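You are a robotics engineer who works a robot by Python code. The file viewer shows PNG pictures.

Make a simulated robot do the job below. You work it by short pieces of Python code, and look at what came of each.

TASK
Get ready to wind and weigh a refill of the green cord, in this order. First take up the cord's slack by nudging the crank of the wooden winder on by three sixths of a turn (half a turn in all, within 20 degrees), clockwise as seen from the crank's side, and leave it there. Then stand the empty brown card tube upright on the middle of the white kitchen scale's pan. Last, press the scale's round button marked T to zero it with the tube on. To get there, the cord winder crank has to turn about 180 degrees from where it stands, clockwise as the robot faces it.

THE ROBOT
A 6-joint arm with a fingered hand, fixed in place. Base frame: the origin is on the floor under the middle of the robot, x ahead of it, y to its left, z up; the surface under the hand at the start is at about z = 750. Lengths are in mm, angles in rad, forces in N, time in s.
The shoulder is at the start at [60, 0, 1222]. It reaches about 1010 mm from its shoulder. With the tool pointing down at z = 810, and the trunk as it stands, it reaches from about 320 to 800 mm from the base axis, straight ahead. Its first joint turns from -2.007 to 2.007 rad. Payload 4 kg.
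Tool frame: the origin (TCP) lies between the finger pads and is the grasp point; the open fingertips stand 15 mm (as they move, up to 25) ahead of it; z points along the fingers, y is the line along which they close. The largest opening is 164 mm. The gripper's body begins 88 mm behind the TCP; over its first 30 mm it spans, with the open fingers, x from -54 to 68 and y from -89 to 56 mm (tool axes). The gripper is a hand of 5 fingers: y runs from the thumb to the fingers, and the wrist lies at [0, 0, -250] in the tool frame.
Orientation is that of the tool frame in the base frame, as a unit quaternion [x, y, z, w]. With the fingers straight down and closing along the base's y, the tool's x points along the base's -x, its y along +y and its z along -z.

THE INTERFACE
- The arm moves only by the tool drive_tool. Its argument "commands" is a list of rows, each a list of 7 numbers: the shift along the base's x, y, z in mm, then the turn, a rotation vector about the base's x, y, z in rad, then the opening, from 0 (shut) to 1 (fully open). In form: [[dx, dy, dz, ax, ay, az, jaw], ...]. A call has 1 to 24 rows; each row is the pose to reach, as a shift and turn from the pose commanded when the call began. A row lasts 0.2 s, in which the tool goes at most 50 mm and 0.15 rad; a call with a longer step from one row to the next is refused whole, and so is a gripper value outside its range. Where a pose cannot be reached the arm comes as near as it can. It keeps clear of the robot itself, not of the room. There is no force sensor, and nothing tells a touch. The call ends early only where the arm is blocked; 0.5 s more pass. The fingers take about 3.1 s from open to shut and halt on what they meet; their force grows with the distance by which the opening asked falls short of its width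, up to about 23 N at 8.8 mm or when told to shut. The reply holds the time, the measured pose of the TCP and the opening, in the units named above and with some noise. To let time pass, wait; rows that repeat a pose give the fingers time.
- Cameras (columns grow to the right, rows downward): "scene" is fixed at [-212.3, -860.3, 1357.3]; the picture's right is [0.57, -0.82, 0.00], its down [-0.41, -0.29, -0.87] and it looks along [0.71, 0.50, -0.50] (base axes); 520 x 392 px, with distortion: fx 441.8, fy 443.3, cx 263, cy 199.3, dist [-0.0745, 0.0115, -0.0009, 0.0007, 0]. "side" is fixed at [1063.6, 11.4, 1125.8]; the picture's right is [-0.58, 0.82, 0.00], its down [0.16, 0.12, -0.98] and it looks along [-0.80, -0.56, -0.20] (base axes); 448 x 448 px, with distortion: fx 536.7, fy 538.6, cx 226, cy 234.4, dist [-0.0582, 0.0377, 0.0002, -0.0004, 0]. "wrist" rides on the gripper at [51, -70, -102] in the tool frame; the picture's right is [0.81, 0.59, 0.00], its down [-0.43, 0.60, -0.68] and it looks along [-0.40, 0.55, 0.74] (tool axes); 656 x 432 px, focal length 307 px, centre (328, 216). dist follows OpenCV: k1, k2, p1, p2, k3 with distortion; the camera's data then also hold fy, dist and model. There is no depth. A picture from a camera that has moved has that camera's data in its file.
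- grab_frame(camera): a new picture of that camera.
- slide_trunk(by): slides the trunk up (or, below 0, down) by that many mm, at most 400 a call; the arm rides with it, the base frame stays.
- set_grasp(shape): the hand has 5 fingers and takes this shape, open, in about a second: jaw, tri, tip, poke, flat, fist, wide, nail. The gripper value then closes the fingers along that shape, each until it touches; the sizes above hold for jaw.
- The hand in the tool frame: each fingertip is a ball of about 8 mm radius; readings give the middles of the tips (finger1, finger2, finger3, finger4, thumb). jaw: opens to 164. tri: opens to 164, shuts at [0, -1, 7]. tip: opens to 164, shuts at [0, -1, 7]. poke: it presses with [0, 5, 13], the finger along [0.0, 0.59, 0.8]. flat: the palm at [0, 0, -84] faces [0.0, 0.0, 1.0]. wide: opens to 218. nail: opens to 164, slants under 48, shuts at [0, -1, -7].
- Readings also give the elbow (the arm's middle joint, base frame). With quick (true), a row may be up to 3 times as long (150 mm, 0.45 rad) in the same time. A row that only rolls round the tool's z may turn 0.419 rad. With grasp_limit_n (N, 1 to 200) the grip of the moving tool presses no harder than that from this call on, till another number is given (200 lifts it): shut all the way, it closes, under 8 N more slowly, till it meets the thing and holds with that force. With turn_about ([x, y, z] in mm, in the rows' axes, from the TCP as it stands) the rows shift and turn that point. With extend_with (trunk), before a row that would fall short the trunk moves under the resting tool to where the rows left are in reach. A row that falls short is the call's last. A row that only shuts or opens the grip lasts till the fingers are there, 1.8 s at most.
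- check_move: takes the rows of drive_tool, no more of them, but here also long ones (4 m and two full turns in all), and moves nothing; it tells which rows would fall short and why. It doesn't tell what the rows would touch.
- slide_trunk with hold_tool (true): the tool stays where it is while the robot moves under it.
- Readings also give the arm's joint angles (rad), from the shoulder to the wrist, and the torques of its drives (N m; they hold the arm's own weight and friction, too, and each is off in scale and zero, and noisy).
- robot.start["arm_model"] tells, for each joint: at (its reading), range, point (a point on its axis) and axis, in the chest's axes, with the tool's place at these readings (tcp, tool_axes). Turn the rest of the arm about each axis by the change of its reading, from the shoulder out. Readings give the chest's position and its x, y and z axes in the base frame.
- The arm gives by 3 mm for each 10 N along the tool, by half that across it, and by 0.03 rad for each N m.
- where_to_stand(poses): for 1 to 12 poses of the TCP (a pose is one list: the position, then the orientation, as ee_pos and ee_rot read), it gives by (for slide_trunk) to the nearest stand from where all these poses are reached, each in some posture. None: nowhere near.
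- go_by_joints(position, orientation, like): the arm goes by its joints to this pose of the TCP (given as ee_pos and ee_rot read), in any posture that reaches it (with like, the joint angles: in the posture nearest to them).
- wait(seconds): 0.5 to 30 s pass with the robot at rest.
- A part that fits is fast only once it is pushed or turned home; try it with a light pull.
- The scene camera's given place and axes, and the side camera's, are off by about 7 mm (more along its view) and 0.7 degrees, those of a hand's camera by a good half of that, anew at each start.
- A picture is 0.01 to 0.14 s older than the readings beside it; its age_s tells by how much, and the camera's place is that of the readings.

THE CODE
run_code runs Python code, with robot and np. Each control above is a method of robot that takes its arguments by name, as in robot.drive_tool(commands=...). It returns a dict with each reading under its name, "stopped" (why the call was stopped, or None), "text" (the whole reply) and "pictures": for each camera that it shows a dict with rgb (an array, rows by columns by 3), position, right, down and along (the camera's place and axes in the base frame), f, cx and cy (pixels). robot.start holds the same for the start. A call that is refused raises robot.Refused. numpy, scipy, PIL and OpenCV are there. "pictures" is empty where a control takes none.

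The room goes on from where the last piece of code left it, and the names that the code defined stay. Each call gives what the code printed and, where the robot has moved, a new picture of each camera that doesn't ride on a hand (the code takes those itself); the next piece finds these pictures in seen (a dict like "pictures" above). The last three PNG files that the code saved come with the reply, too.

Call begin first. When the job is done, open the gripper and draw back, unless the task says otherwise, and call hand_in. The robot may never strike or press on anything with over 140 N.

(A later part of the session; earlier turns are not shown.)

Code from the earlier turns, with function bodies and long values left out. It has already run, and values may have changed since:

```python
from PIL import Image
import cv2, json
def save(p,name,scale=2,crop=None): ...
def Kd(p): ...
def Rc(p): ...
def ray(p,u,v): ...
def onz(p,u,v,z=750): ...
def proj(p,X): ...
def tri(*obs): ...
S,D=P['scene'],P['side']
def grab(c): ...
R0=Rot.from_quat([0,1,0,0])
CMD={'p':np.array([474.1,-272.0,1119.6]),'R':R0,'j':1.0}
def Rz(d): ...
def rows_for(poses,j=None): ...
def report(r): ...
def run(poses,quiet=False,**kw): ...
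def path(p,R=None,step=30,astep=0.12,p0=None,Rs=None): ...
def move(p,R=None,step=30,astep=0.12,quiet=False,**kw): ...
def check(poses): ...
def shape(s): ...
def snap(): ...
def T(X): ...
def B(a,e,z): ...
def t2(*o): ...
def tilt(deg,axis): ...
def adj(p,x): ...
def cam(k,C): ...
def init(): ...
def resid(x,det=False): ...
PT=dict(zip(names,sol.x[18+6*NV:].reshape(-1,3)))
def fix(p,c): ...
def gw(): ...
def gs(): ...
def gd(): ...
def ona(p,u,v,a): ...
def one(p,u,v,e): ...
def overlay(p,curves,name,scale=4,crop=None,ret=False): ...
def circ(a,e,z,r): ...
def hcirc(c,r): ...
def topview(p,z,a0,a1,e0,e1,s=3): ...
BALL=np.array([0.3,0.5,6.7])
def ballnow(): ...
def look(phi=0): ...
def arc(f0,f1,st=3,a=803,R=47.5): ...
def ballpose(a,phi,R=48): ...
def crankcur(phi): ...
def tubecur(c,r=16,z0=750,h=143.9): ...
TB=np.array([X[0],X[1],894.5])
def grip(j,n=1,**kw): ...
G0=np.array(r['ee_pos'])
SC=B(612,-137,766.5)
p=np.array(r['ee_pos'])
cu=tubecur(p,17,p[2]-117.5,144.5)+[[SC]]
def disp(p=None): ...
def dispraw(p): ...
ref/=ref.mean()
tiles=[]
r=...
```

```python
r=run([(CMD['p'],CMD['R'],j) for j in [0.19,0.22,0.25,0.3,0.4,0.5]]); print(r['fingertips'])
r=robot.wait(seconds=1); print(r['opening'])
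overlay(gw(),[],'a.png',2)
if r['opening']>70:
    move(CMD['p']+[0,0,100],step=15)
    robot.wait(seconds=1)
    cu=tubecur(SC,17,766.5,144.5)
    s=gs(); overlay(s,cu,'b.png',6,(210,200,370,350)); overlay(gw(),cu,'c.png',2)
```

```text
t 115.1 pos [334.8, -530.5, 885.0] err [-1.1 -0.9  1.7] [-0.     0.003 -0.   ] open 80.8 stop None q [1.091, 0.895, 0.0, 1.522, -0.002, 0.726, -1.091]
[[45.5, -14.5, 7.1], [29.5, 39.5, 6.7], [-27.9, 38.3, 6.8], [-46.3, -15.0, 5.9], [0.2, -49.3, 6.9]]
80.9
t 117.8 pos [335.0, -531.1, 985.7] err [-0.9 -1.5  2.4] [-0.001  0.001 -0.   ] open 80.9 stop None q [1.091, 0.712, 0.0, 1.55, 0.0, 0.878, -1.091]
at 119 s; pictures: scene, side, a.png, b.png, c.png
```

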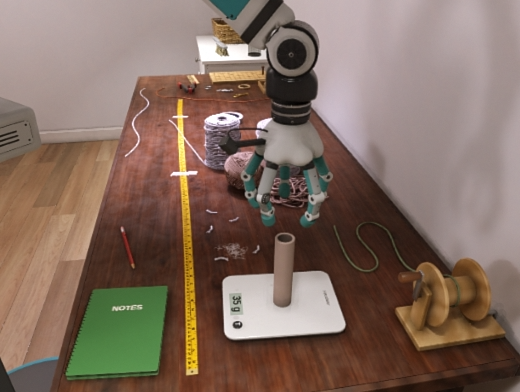

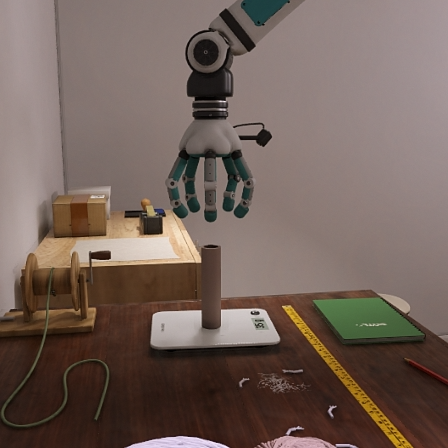

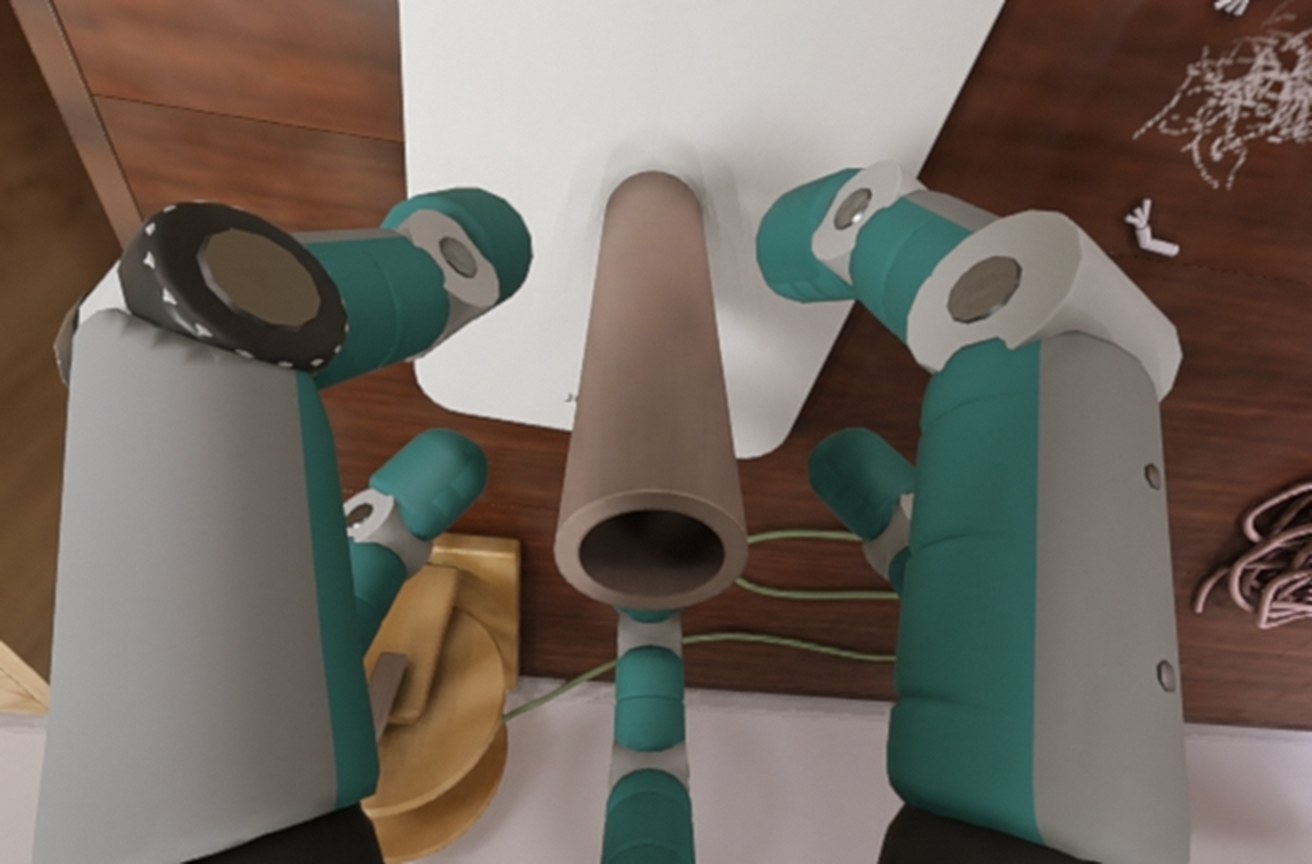

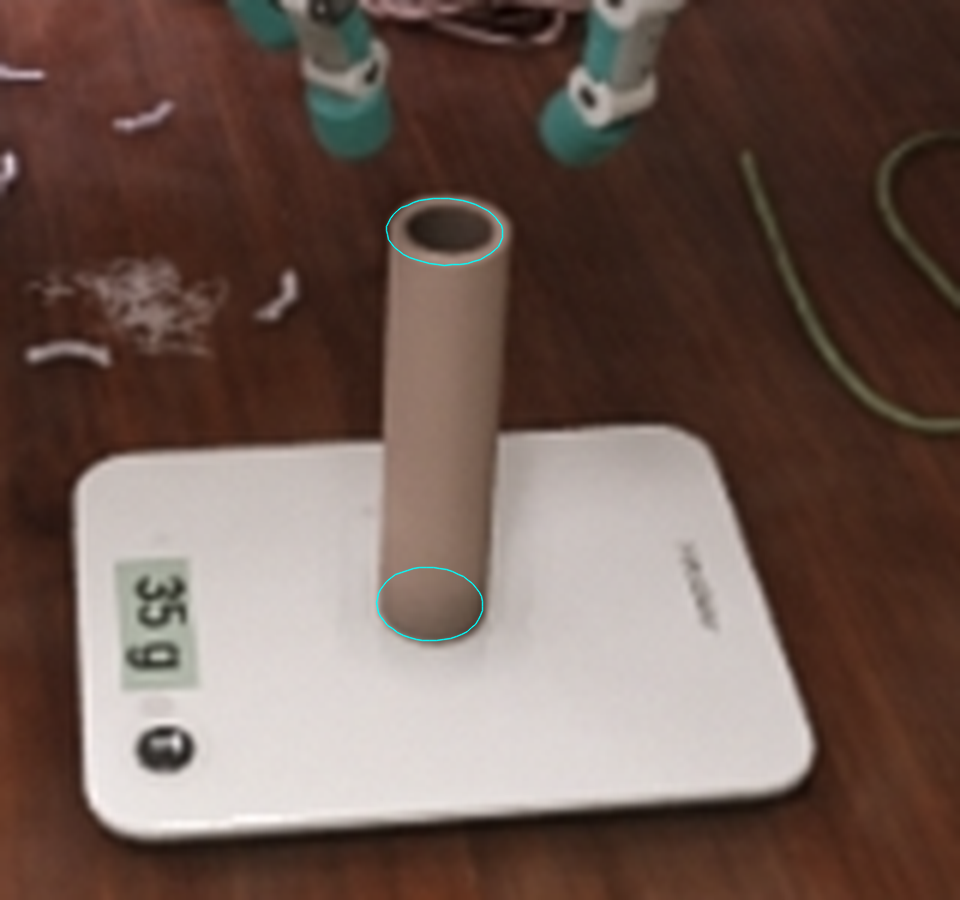

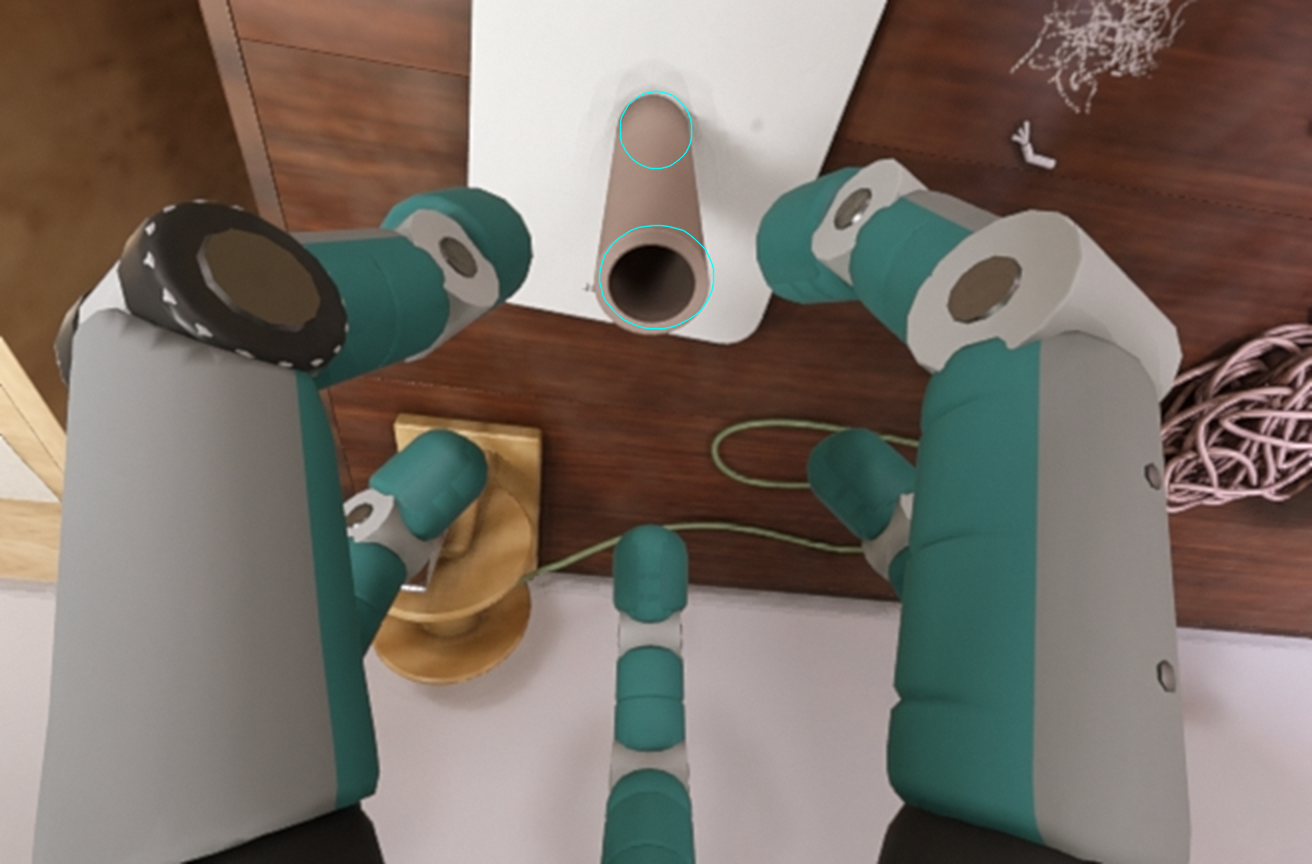

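```python
TBTN=PT['T'].copy(); print(TBTN)
move([215,-490,1000],quiet=True)
shape('poke')
robot.drive_tool(commands=[[0,0,0,0,0,0,1.0]],grasp_limit_n=200)
for yaw in (-155,-220,-286): move(CMD['p'],Rz(yaw)*R0,astep=0.25,quiet=True)
Ry=Rz(-286)*R0
xh=Ry.apply([1,0,0]); yh=Ry.apply([0,1,0]); print(yh)
Rp=tilt(20,xh)*Ry; print(Rp.apply([0,0,1]),Rp.apply([0,.59,.8]))
def ptip(h,off=(0,0,0)): return TBTN+np.array(off)+[0,0,8+h]-Rp.apply(BALL)
check([(ptip(120),Rp),(ptip(0),Rp)])
move(ptip(150),Rp)
r=move(ptip(60),step=20); print(r['fingertips'],r['shape'])
b,r=ballnow()
cu=[hcirc(TBTN,9),[b]]
overlay(gw(),cu,'a.png',2); overlay(gs(),cu,'b.png',4,(130,150,370,370)); overlay(gd(),cu,'c.png',4,(140,150,360,370))
```

```text
[ 236.163 -500.228  767.199]
[-0.961  0.276  0.   ]
[ 0.329 -0.094 -0.94 ] [-0.27   0.077 -0.954]
every row is in reach
fingertips at the last pose, as now bent (base frame): [[223.0, -524.0, 816.0], [199.0, -507.0, 805.0], [208.0, -476.0, 805.0], [238.0, -474.0, 816.0], [236.0, -501.0, 776.0]]
t 127.4 pos [232.9, -499.8, 933.7] err [-1.6 -0.4  2. ] [ 0.009  0.    -0.   ] open 0.0 stop None q [1.382, 0.613, 0.0, 1.96, 0.675, 0.511, 1.454]
t 128.8 pos [234.6, -500.1, 842.1] err [ 0.1 -0.7  0.4] [ 0.004 -0.     0.002] open 0.0 stop None q [1.381, 0.826, 0.0, 1.899, 0.901, 0.401, 1.204]
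[[25.7, -7.9, -31.6], [16.4, 21.4, -32.0], [-15.5, 22.1, -32.0], [-26.5, -8.1, -31.5], [0.5, 0.1, 6.5]] poke
at 129 s; pictures: scene, side, a.png, b.png, c.png
```

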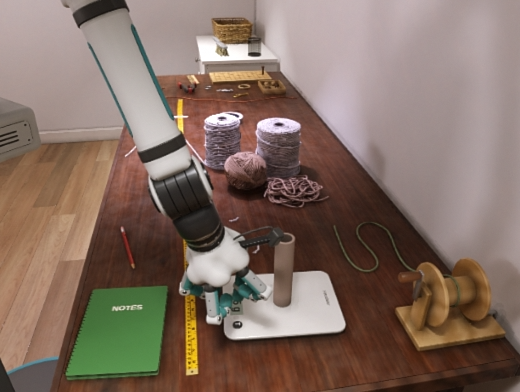

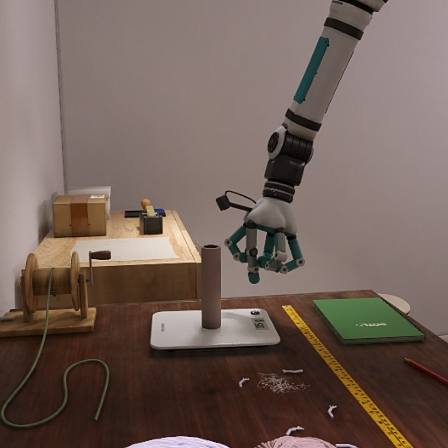

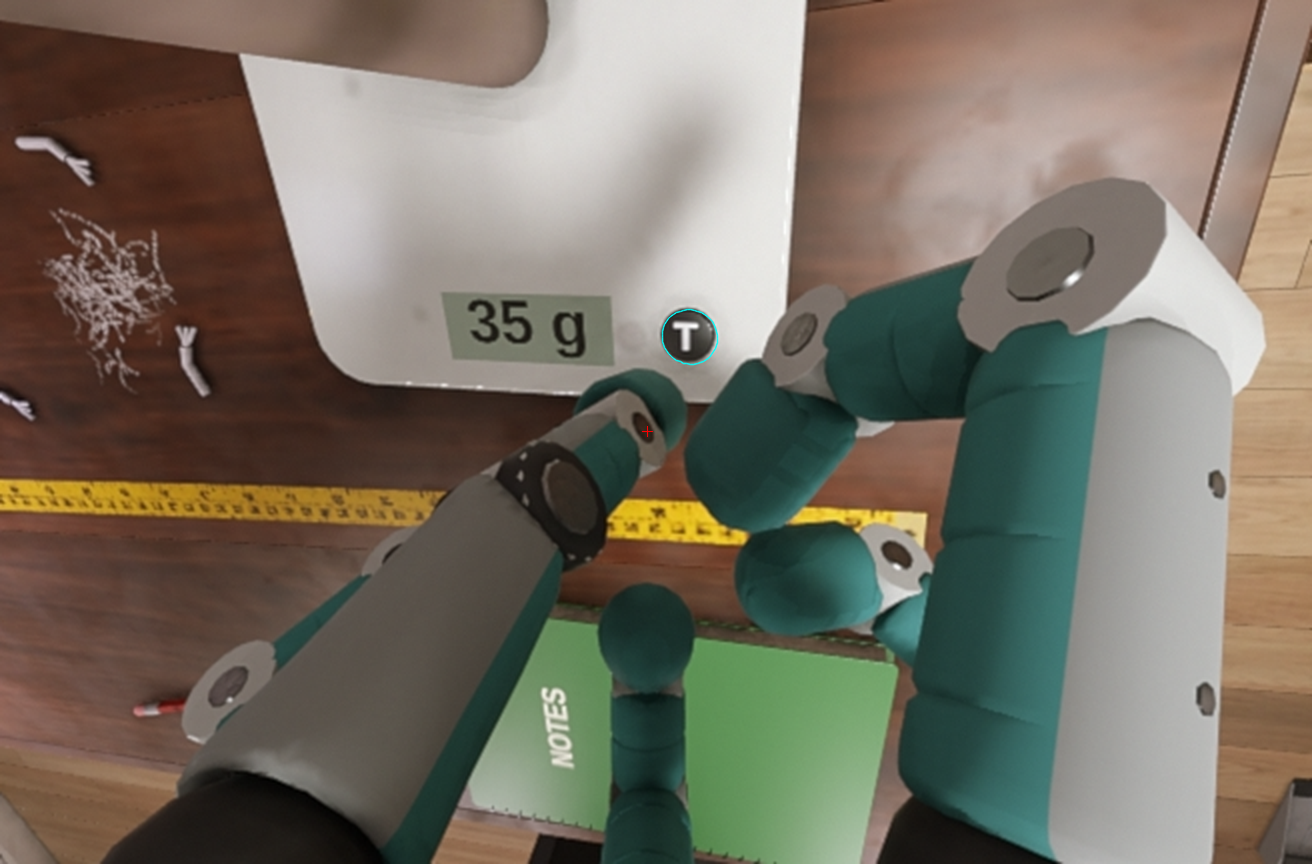

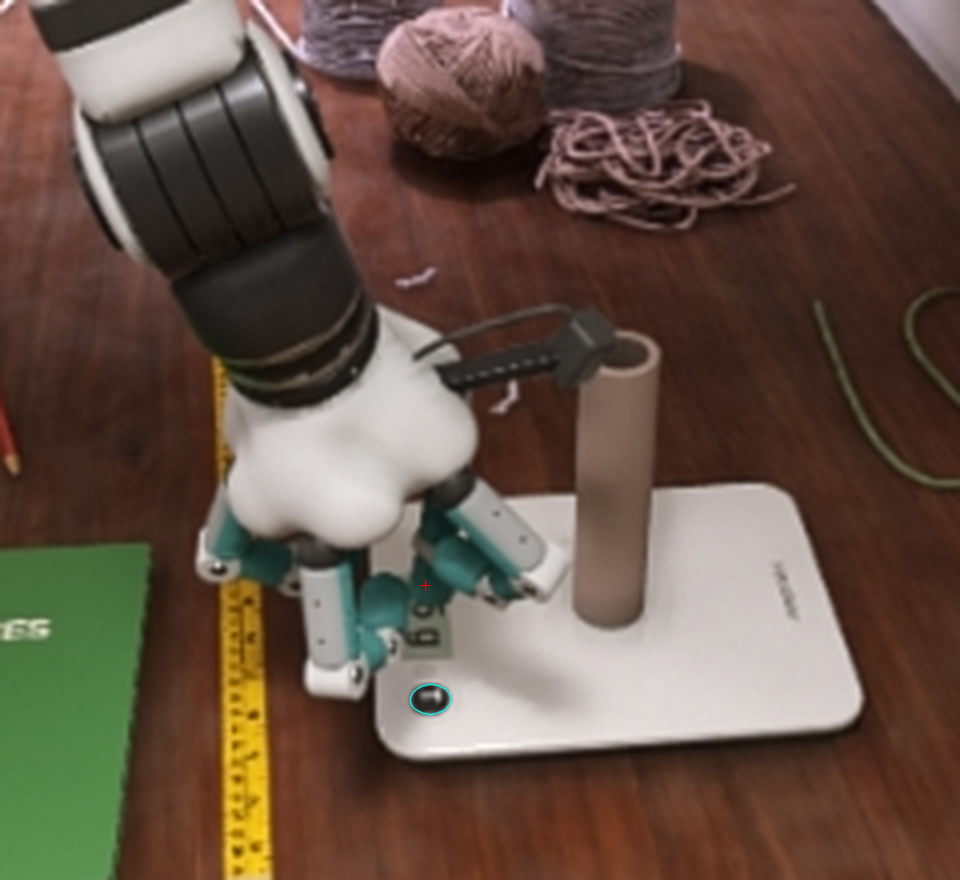

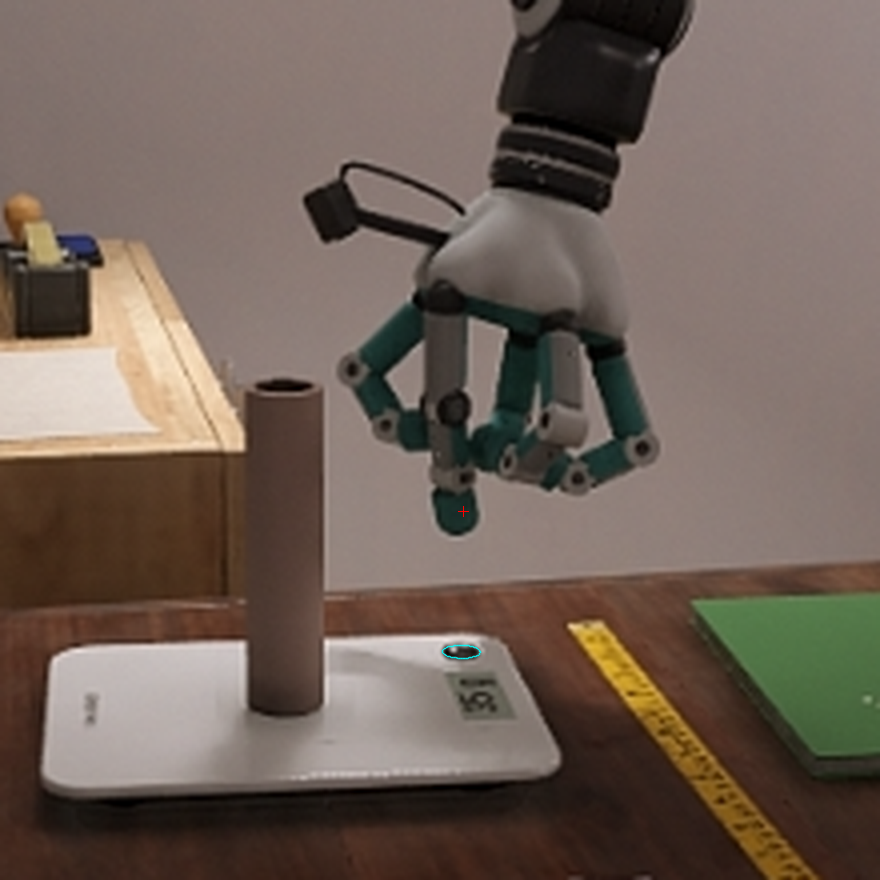

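```python
OFF=1.2*yh
move(ptip(20,OFF),step=10,quiet=True); move(ptip(5,OFF),step=4)
b,r=ballnow(); print(b-TBTN,r['joint torques'])
cu=[hcirc(TBTN,9),[b]]
overlay(gw(),cu,'a.png',4,(180,100,440,300)); overlay(gs(),cu,'b.png',8,(190,270,300,360)); overlay(gd(),cu,'c.png',8,(190,240,310,350))
```

```text
t 131.8 pos [232.8, -499.2, 787.8] err [-0.5 -0.1  1.1] [ 0.004 -0.     0.002] open 0.0 stop None q [1.384, 0.962, 0.0, 1.838, 1.054, 0.361, 1.037]
[-1.65   0.09  14.555] [-0.51, -28.7, -0.18, -6.19, 0.07, 0.14, -0.24]
at 132 s; pictures: scene, side, a.png, b.png, c.png
```

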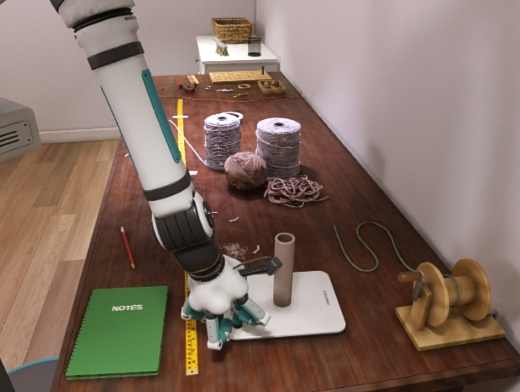

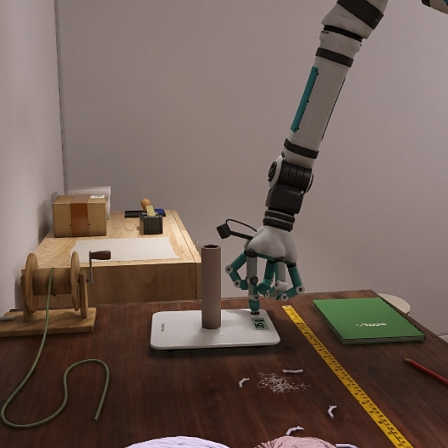

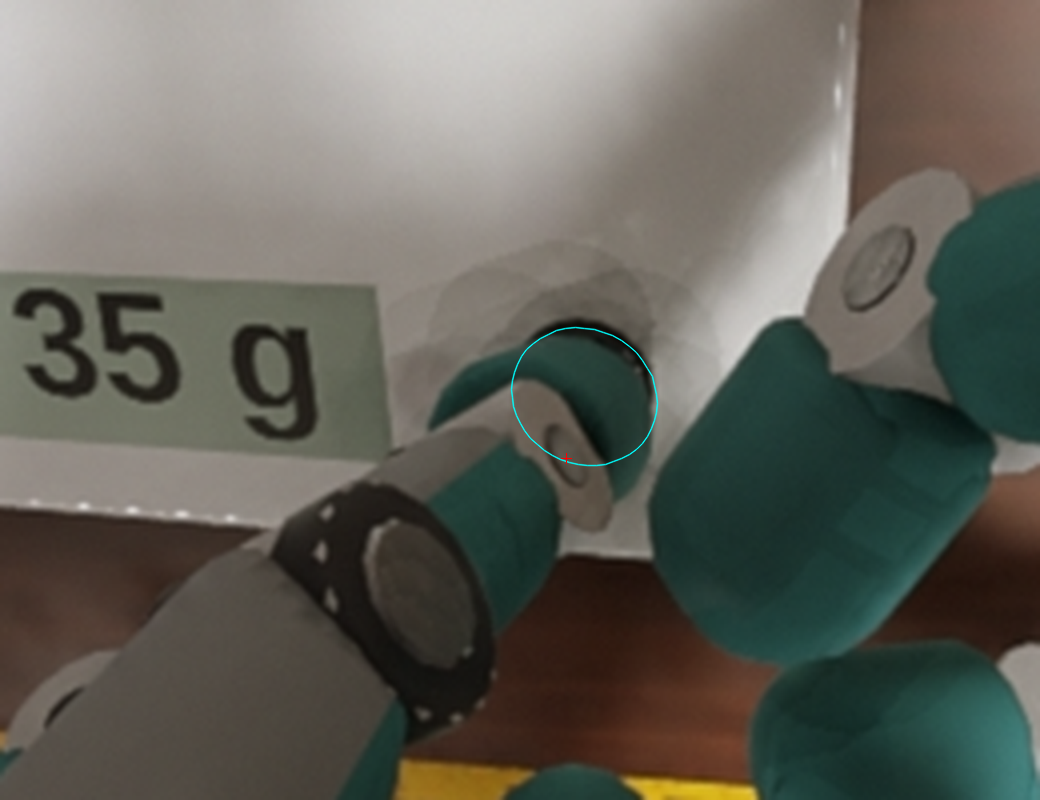

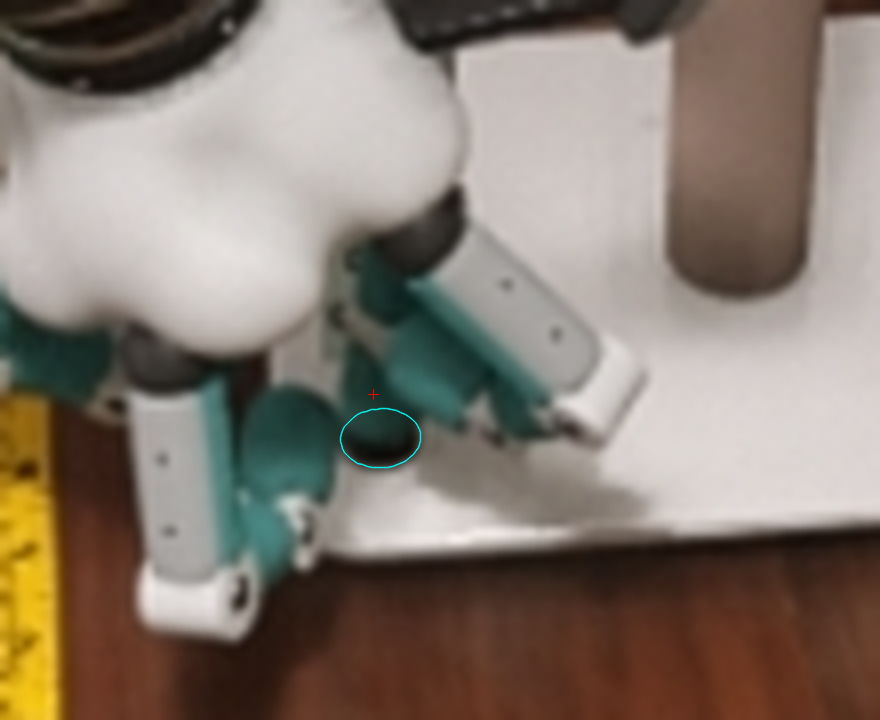

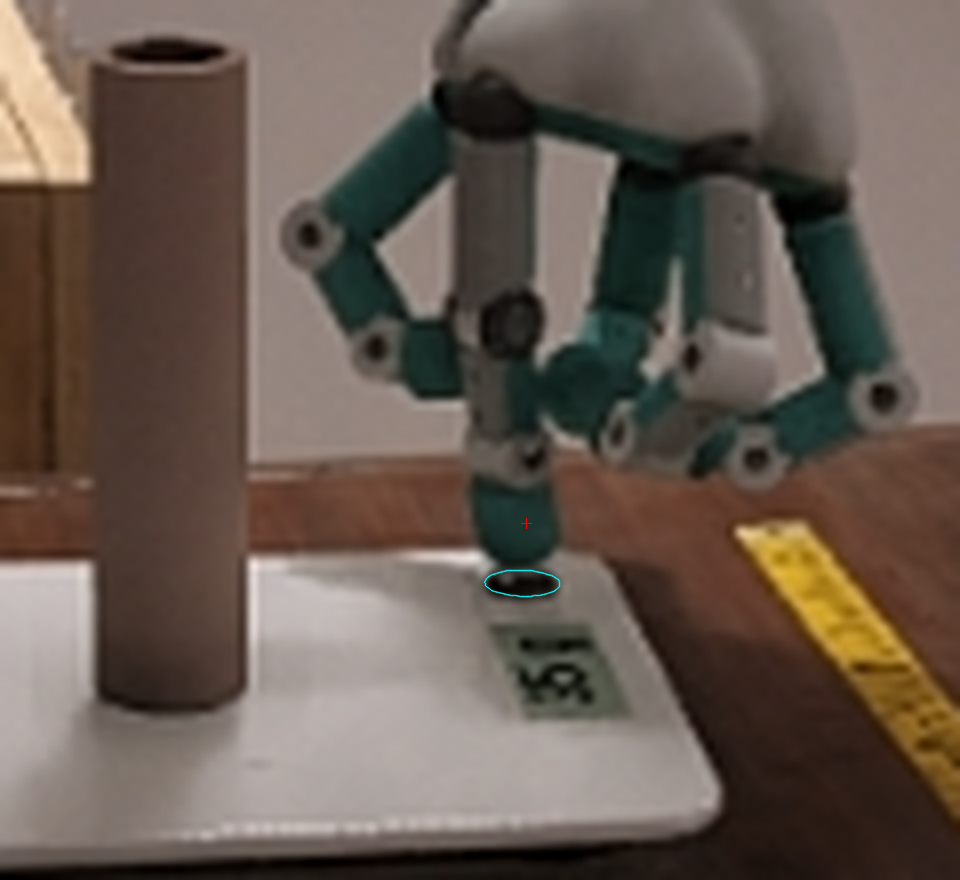

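```python
def dw():
    w=gw(); im=topview(w,766.6,500,550,-205,-90,s=4); return np.ascontiguousarray(np.rot90(im,1))
def sig(im):
    d=im[55:150,60:270].astype(float).mean(2); d=cv2.GaussianBlur(d,(0,0),5); return d/d.mean()
t0=dw(); tiles=[t0]; s0=sig(t0)
for h in [2,1,0,-1,-2,-3]:
    move(ptip(h,OFF),step=1.5,quiet=True); b,r=ballnow()
    t=dw(); tiles.append(t); e=np.abs(sig(t)-s0).mean(); s0=sig(t)
    print(h,(b-TBTN).round(1),r['ee_pos'],r['fingertips'][4],r['joint torques'],round(e,3))
    if e>0.11: break
Image.fromarray(np.vstack(tiles)).save('a.png')
overlay(gd(),[],'c.png',8,(190,240,310,350))
```

```text
2 [-2.4  0.2 12.1] [231.8, -499.0, 785.4] [0.5, 0.1, 6.5] [-0.54, -28.18, -0.19, -5.77, -0.03, 0.01, -0.21] 0.086
1 [-2.7  1.3 11.2] [231.3, -498.6, 783.9] [-0.3, -0.2, 5.9] [-0.66, -28.24, -0.85, -6.16, -0.04, 0.13, -0.13] 0.093
0 [-3.2 -0.5 10.2] [231.7, -500.5, 783.9] [-0.1, 1.0, 6.6] [-0.05, -26.95, -0.32, -6.12, 0.04, 0.03, -0.23] 0.117
at 136 s; pictures: scene, side, a.png, c.png
```

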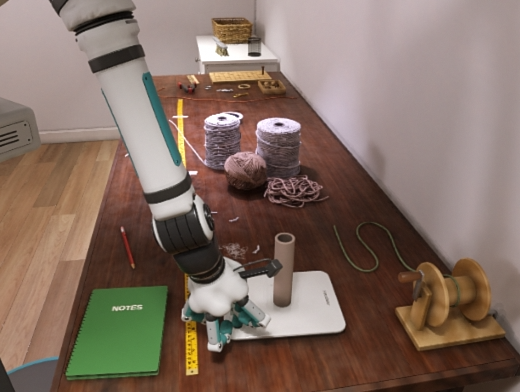

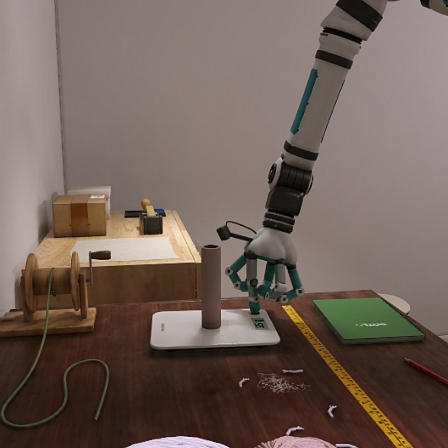

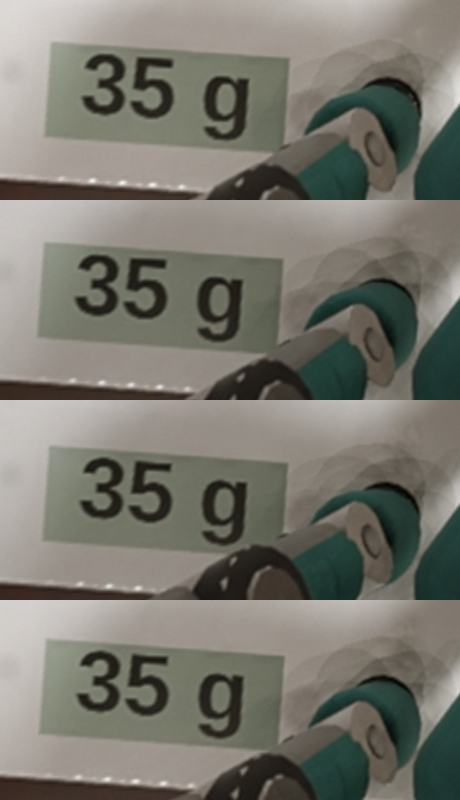

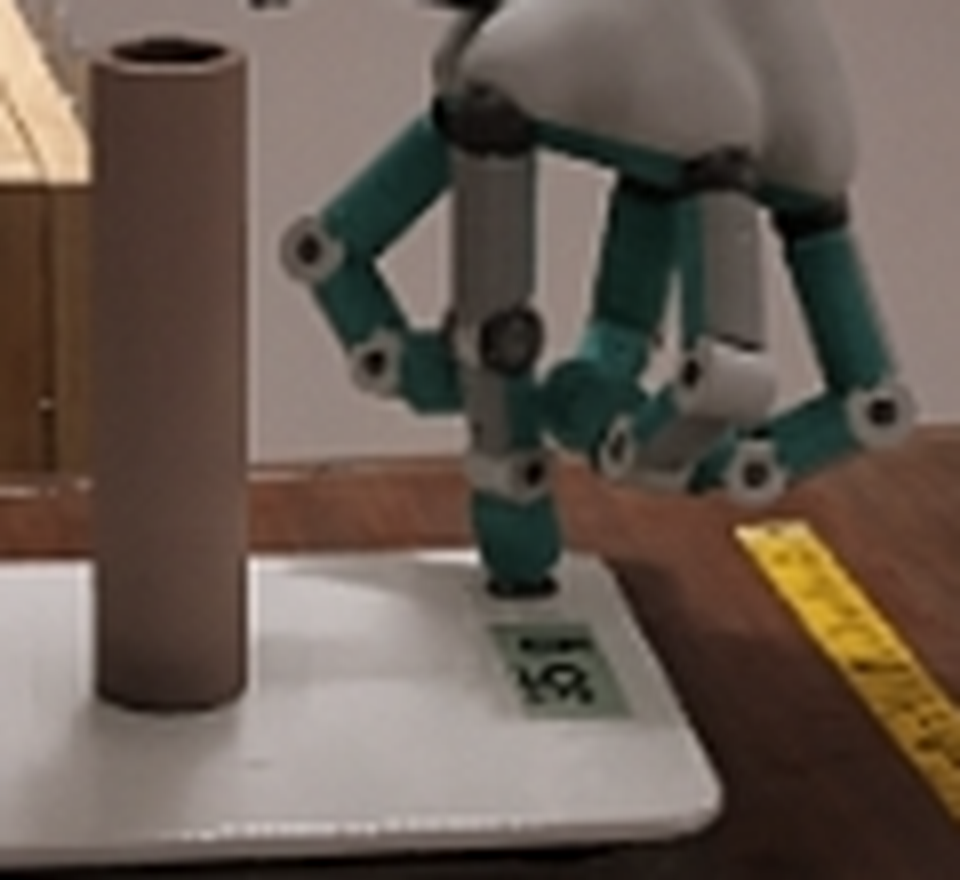

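```python
OFF=np.zeros(3)
tmpl=cv2.cvtColor(t0,cv2.COLOR_RGB2GRAY)[50:130,72:185]
def is35(im): return cv2.matchTemplate(cv2.cvtColor(im,cv2.COLOR_RGB2GRAY)[30:150,50:210],tmpl,cv2.TM_CCOEFF_NORMED).max()
tiles=[]
for h in [-1,-1.8,-2.6]:
    move(ptip(h,OFF),step=1.5,quiet=True); b,r=ballnow()
    t=dw(); tiles.append(t); e=is35(t)
    print(h,(b-TBTN).round(1),r['ee_pos'],r['fingertips'][4],r['joint torques'],round(e,3))
    if e<0.8: break
Image.fromarray(np.vstack(tiles)).save('a.png')
overlay(gd(),[],'c.png',8,(190,240,310,350))
```

```text
-1 [-0.1  1.4 10.6] [234.4, -498.7, 784.6] [-0.3, 0.8, 6.9] [-0.4, -26.23, -0.72, -6.44, -0.05, 0.12, -0.12] 0.988
-1.8 [-0.3  1.1 11.3] [234.5, -498.7, 784.2] [0.0, 0.6, 5.9] [-0.8, -25.37, -0.34, -5.36, -0.1, 0.05, -0.23] 0.992
-2.6 [-1.   1.6  9.7] [234.8, -498.9, 784.4] [-0.3, 2.3, 7.1] [-0.7, -24.38, -0.51, -5.47, -0.03, -0.2, -0.22] 0.993
at 139 s; pictures: scene, side, a.png, c.png
```

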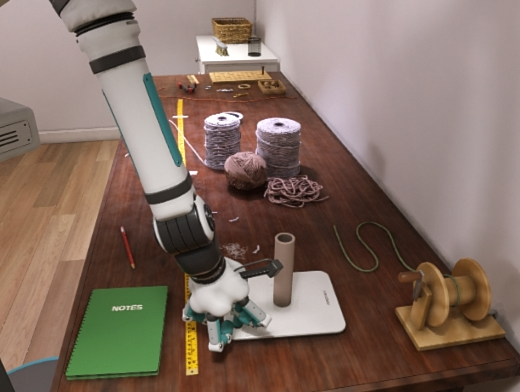

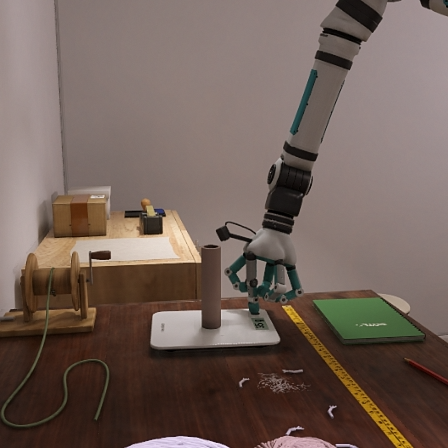

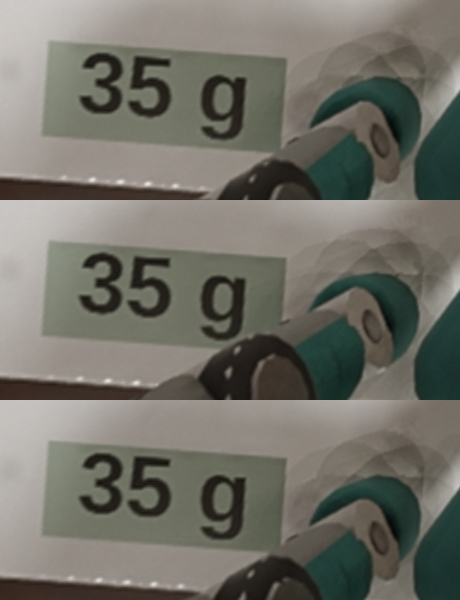

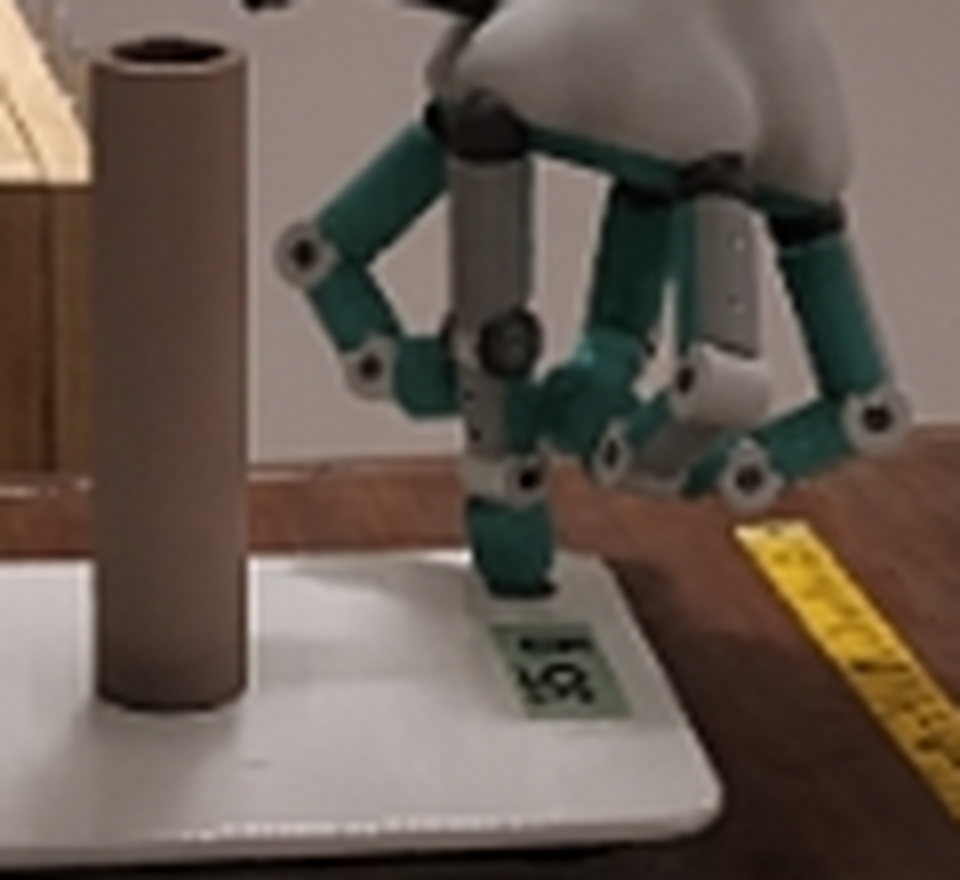

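```python
move(ptip(8),step=3,quiet=True); move(ptip(30),step=10,quiet=True)
tiles=[]
for k in range(3):
    robot.wait(seconds=0.8); tiles.append(dw())
Image.fromarray(np.vstack(tiles)).save('a.png')
overlay(gw(),[],'b.png',2)
```

```text
at 143 s; pictures: scene, side, a.png, b.png
```

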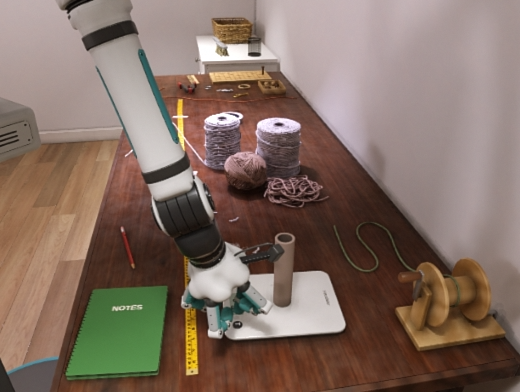

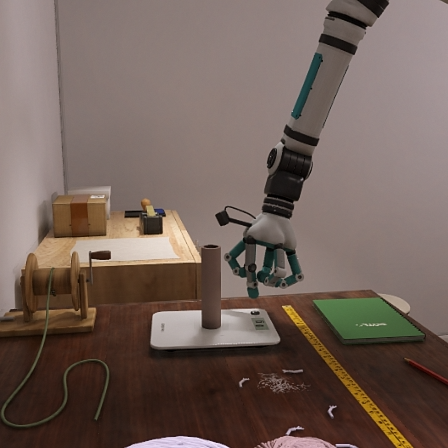

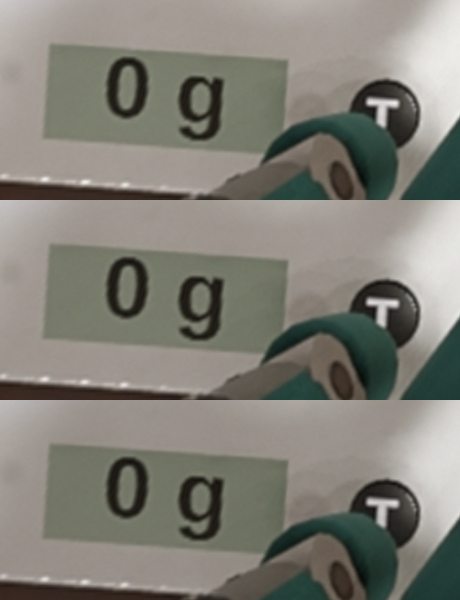

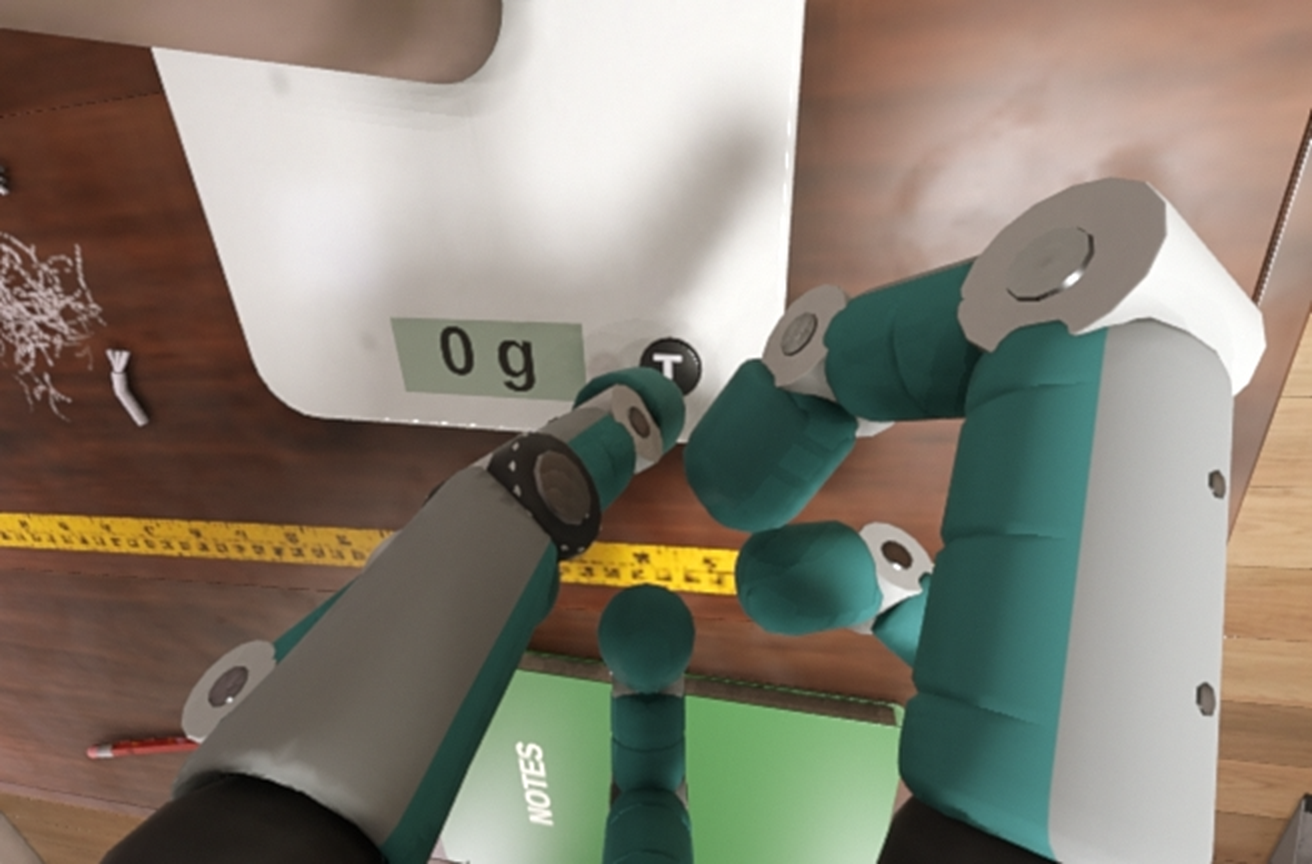

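```python
move(ptip(120)+15*yh,step=20,quiet=True)
move(ptip(250)+15*yh,step=30,quiet=True)
move([330,-360,1110],Ry,quiet=True)
shape('jaw')
move([440,-280,1120],Ry)
r=robot.wait(seconds=4); print(r['opening'])
s=gs(); d=gd()
Image.fromarray(np.hstack([S['rgb'],s['rgb']])).resize((1820,686),Image.LANCZOS).save('a.png')
overlay(s,crankcur(180)+tubecur(B(610.3,-137,0),17,766.5,144.5),'b.png',5,(210,215,520,365))
overlay(d,crankcur(180),'c.png',4,(0,230,300,370))
```

```text
t 151.7 pos [440.8, -281.1, 1120.0] err [ 0.8 -1.1  0. ] [-0.001  0.002 -0.005] open 164.1 stop None q [0.637, 0.213, 0.0, 1.934, -0.002, 0.998, 2.789]
164.1
at 156 s; pictures: scene, side, a.png, b.png, c.png
```

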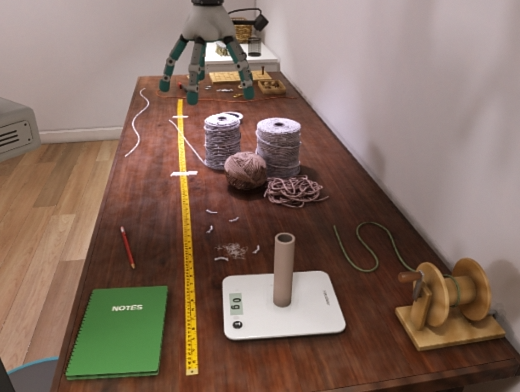

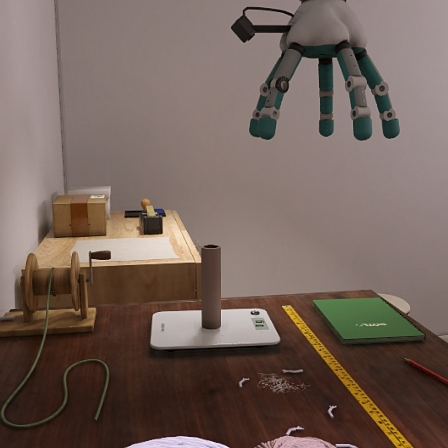

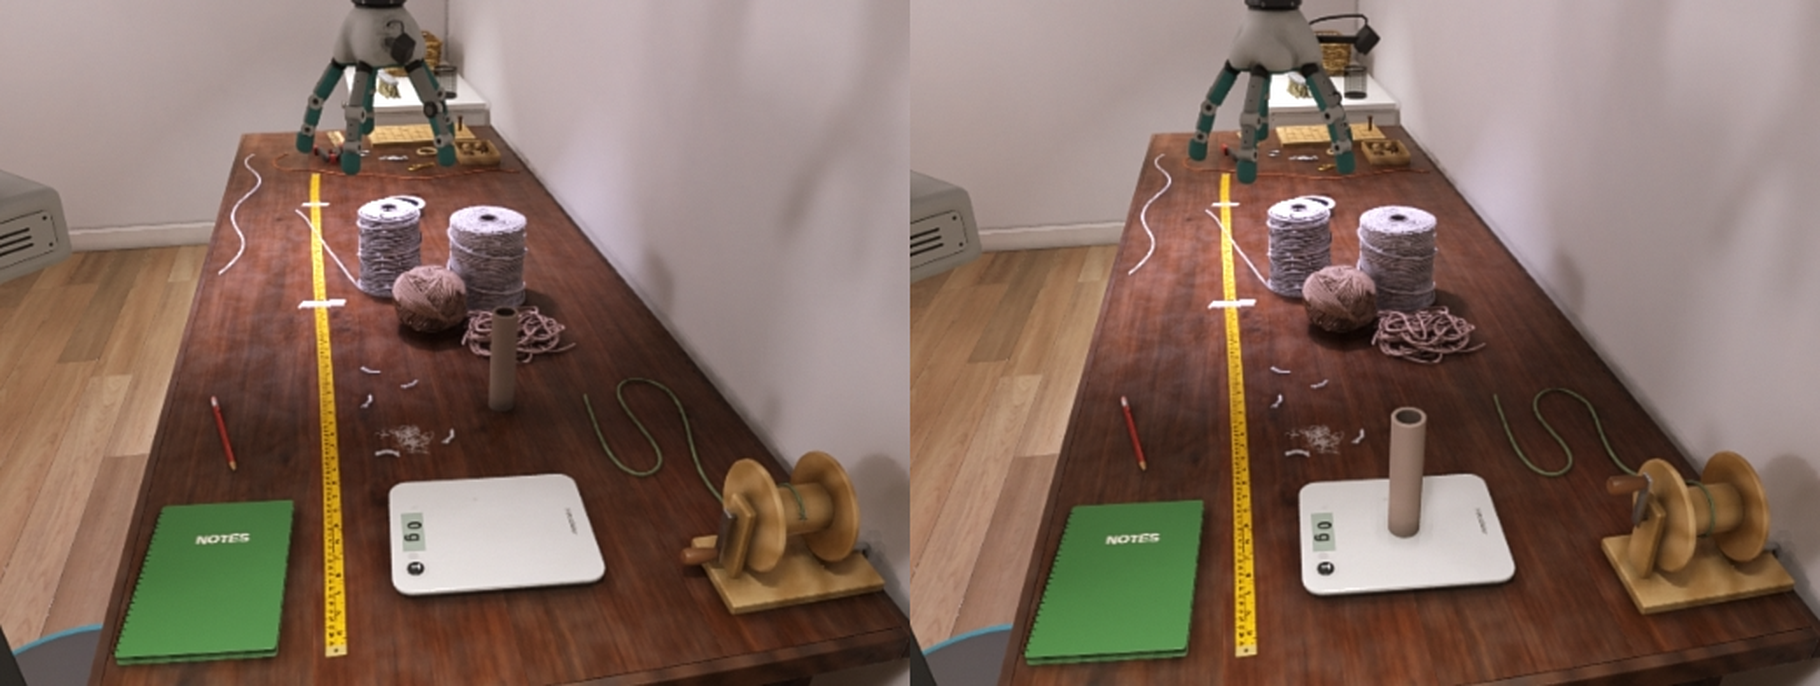

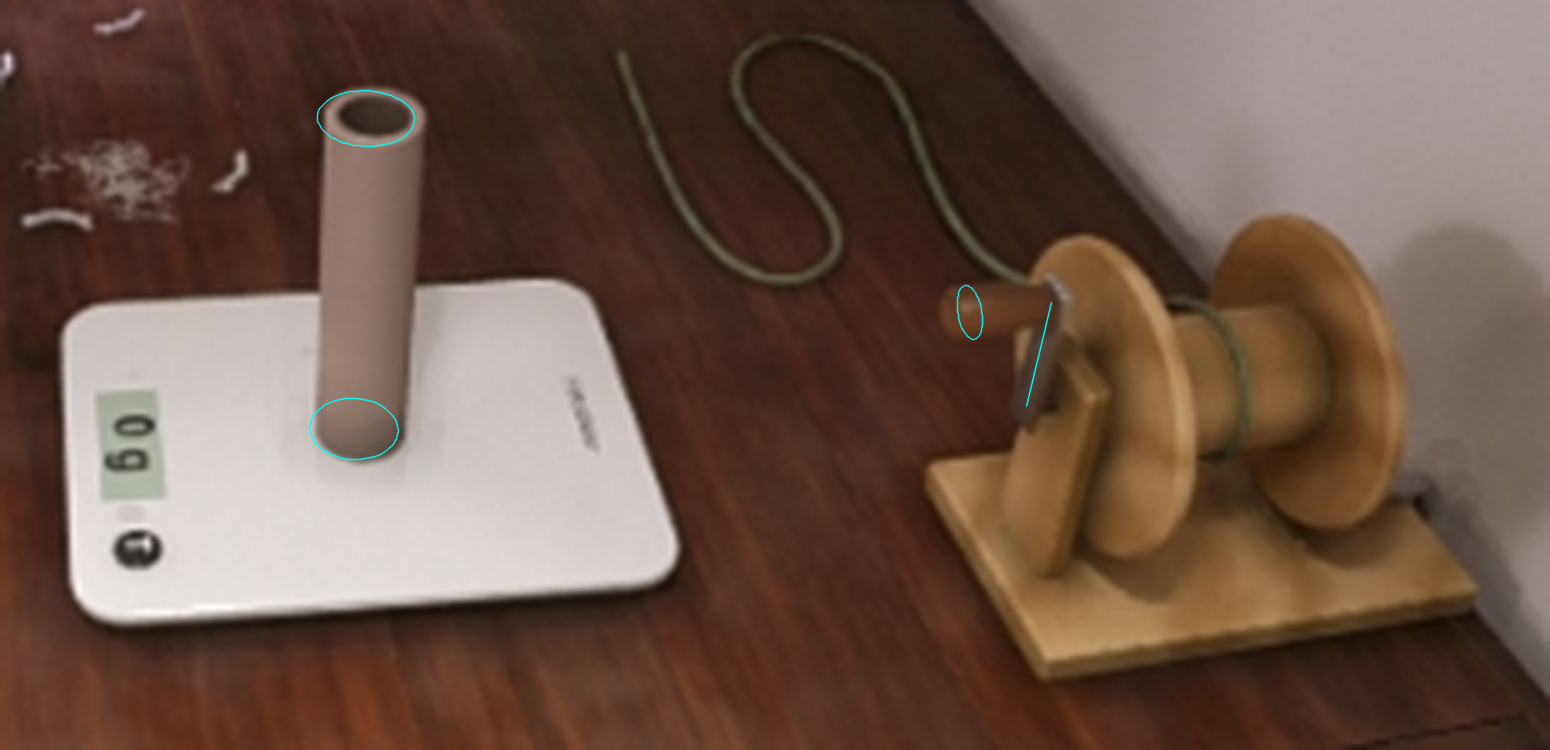

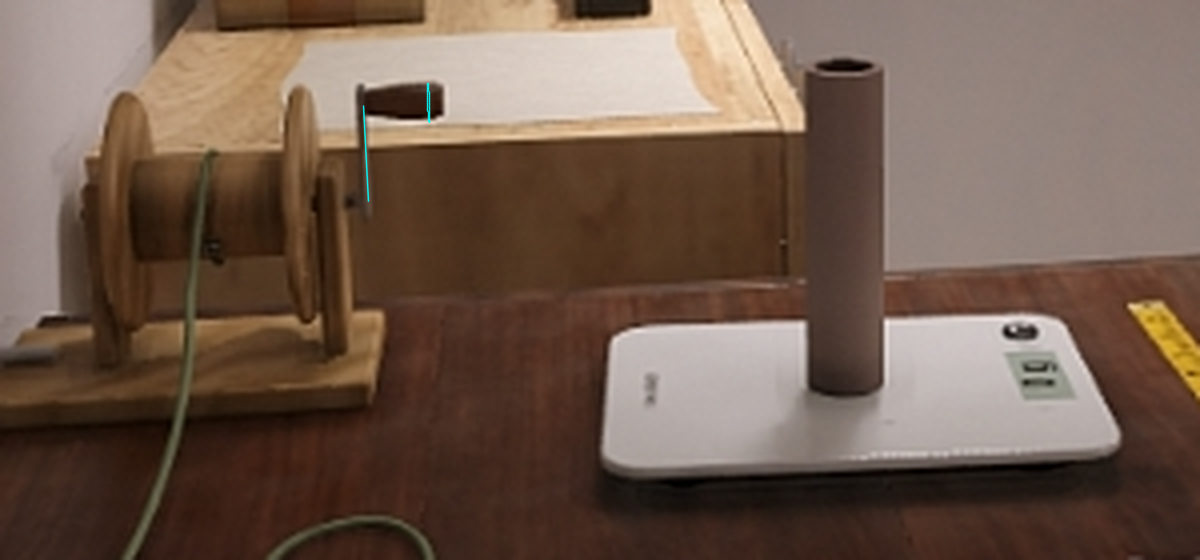

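Request:
hand_in()

```text
Handed in.
```

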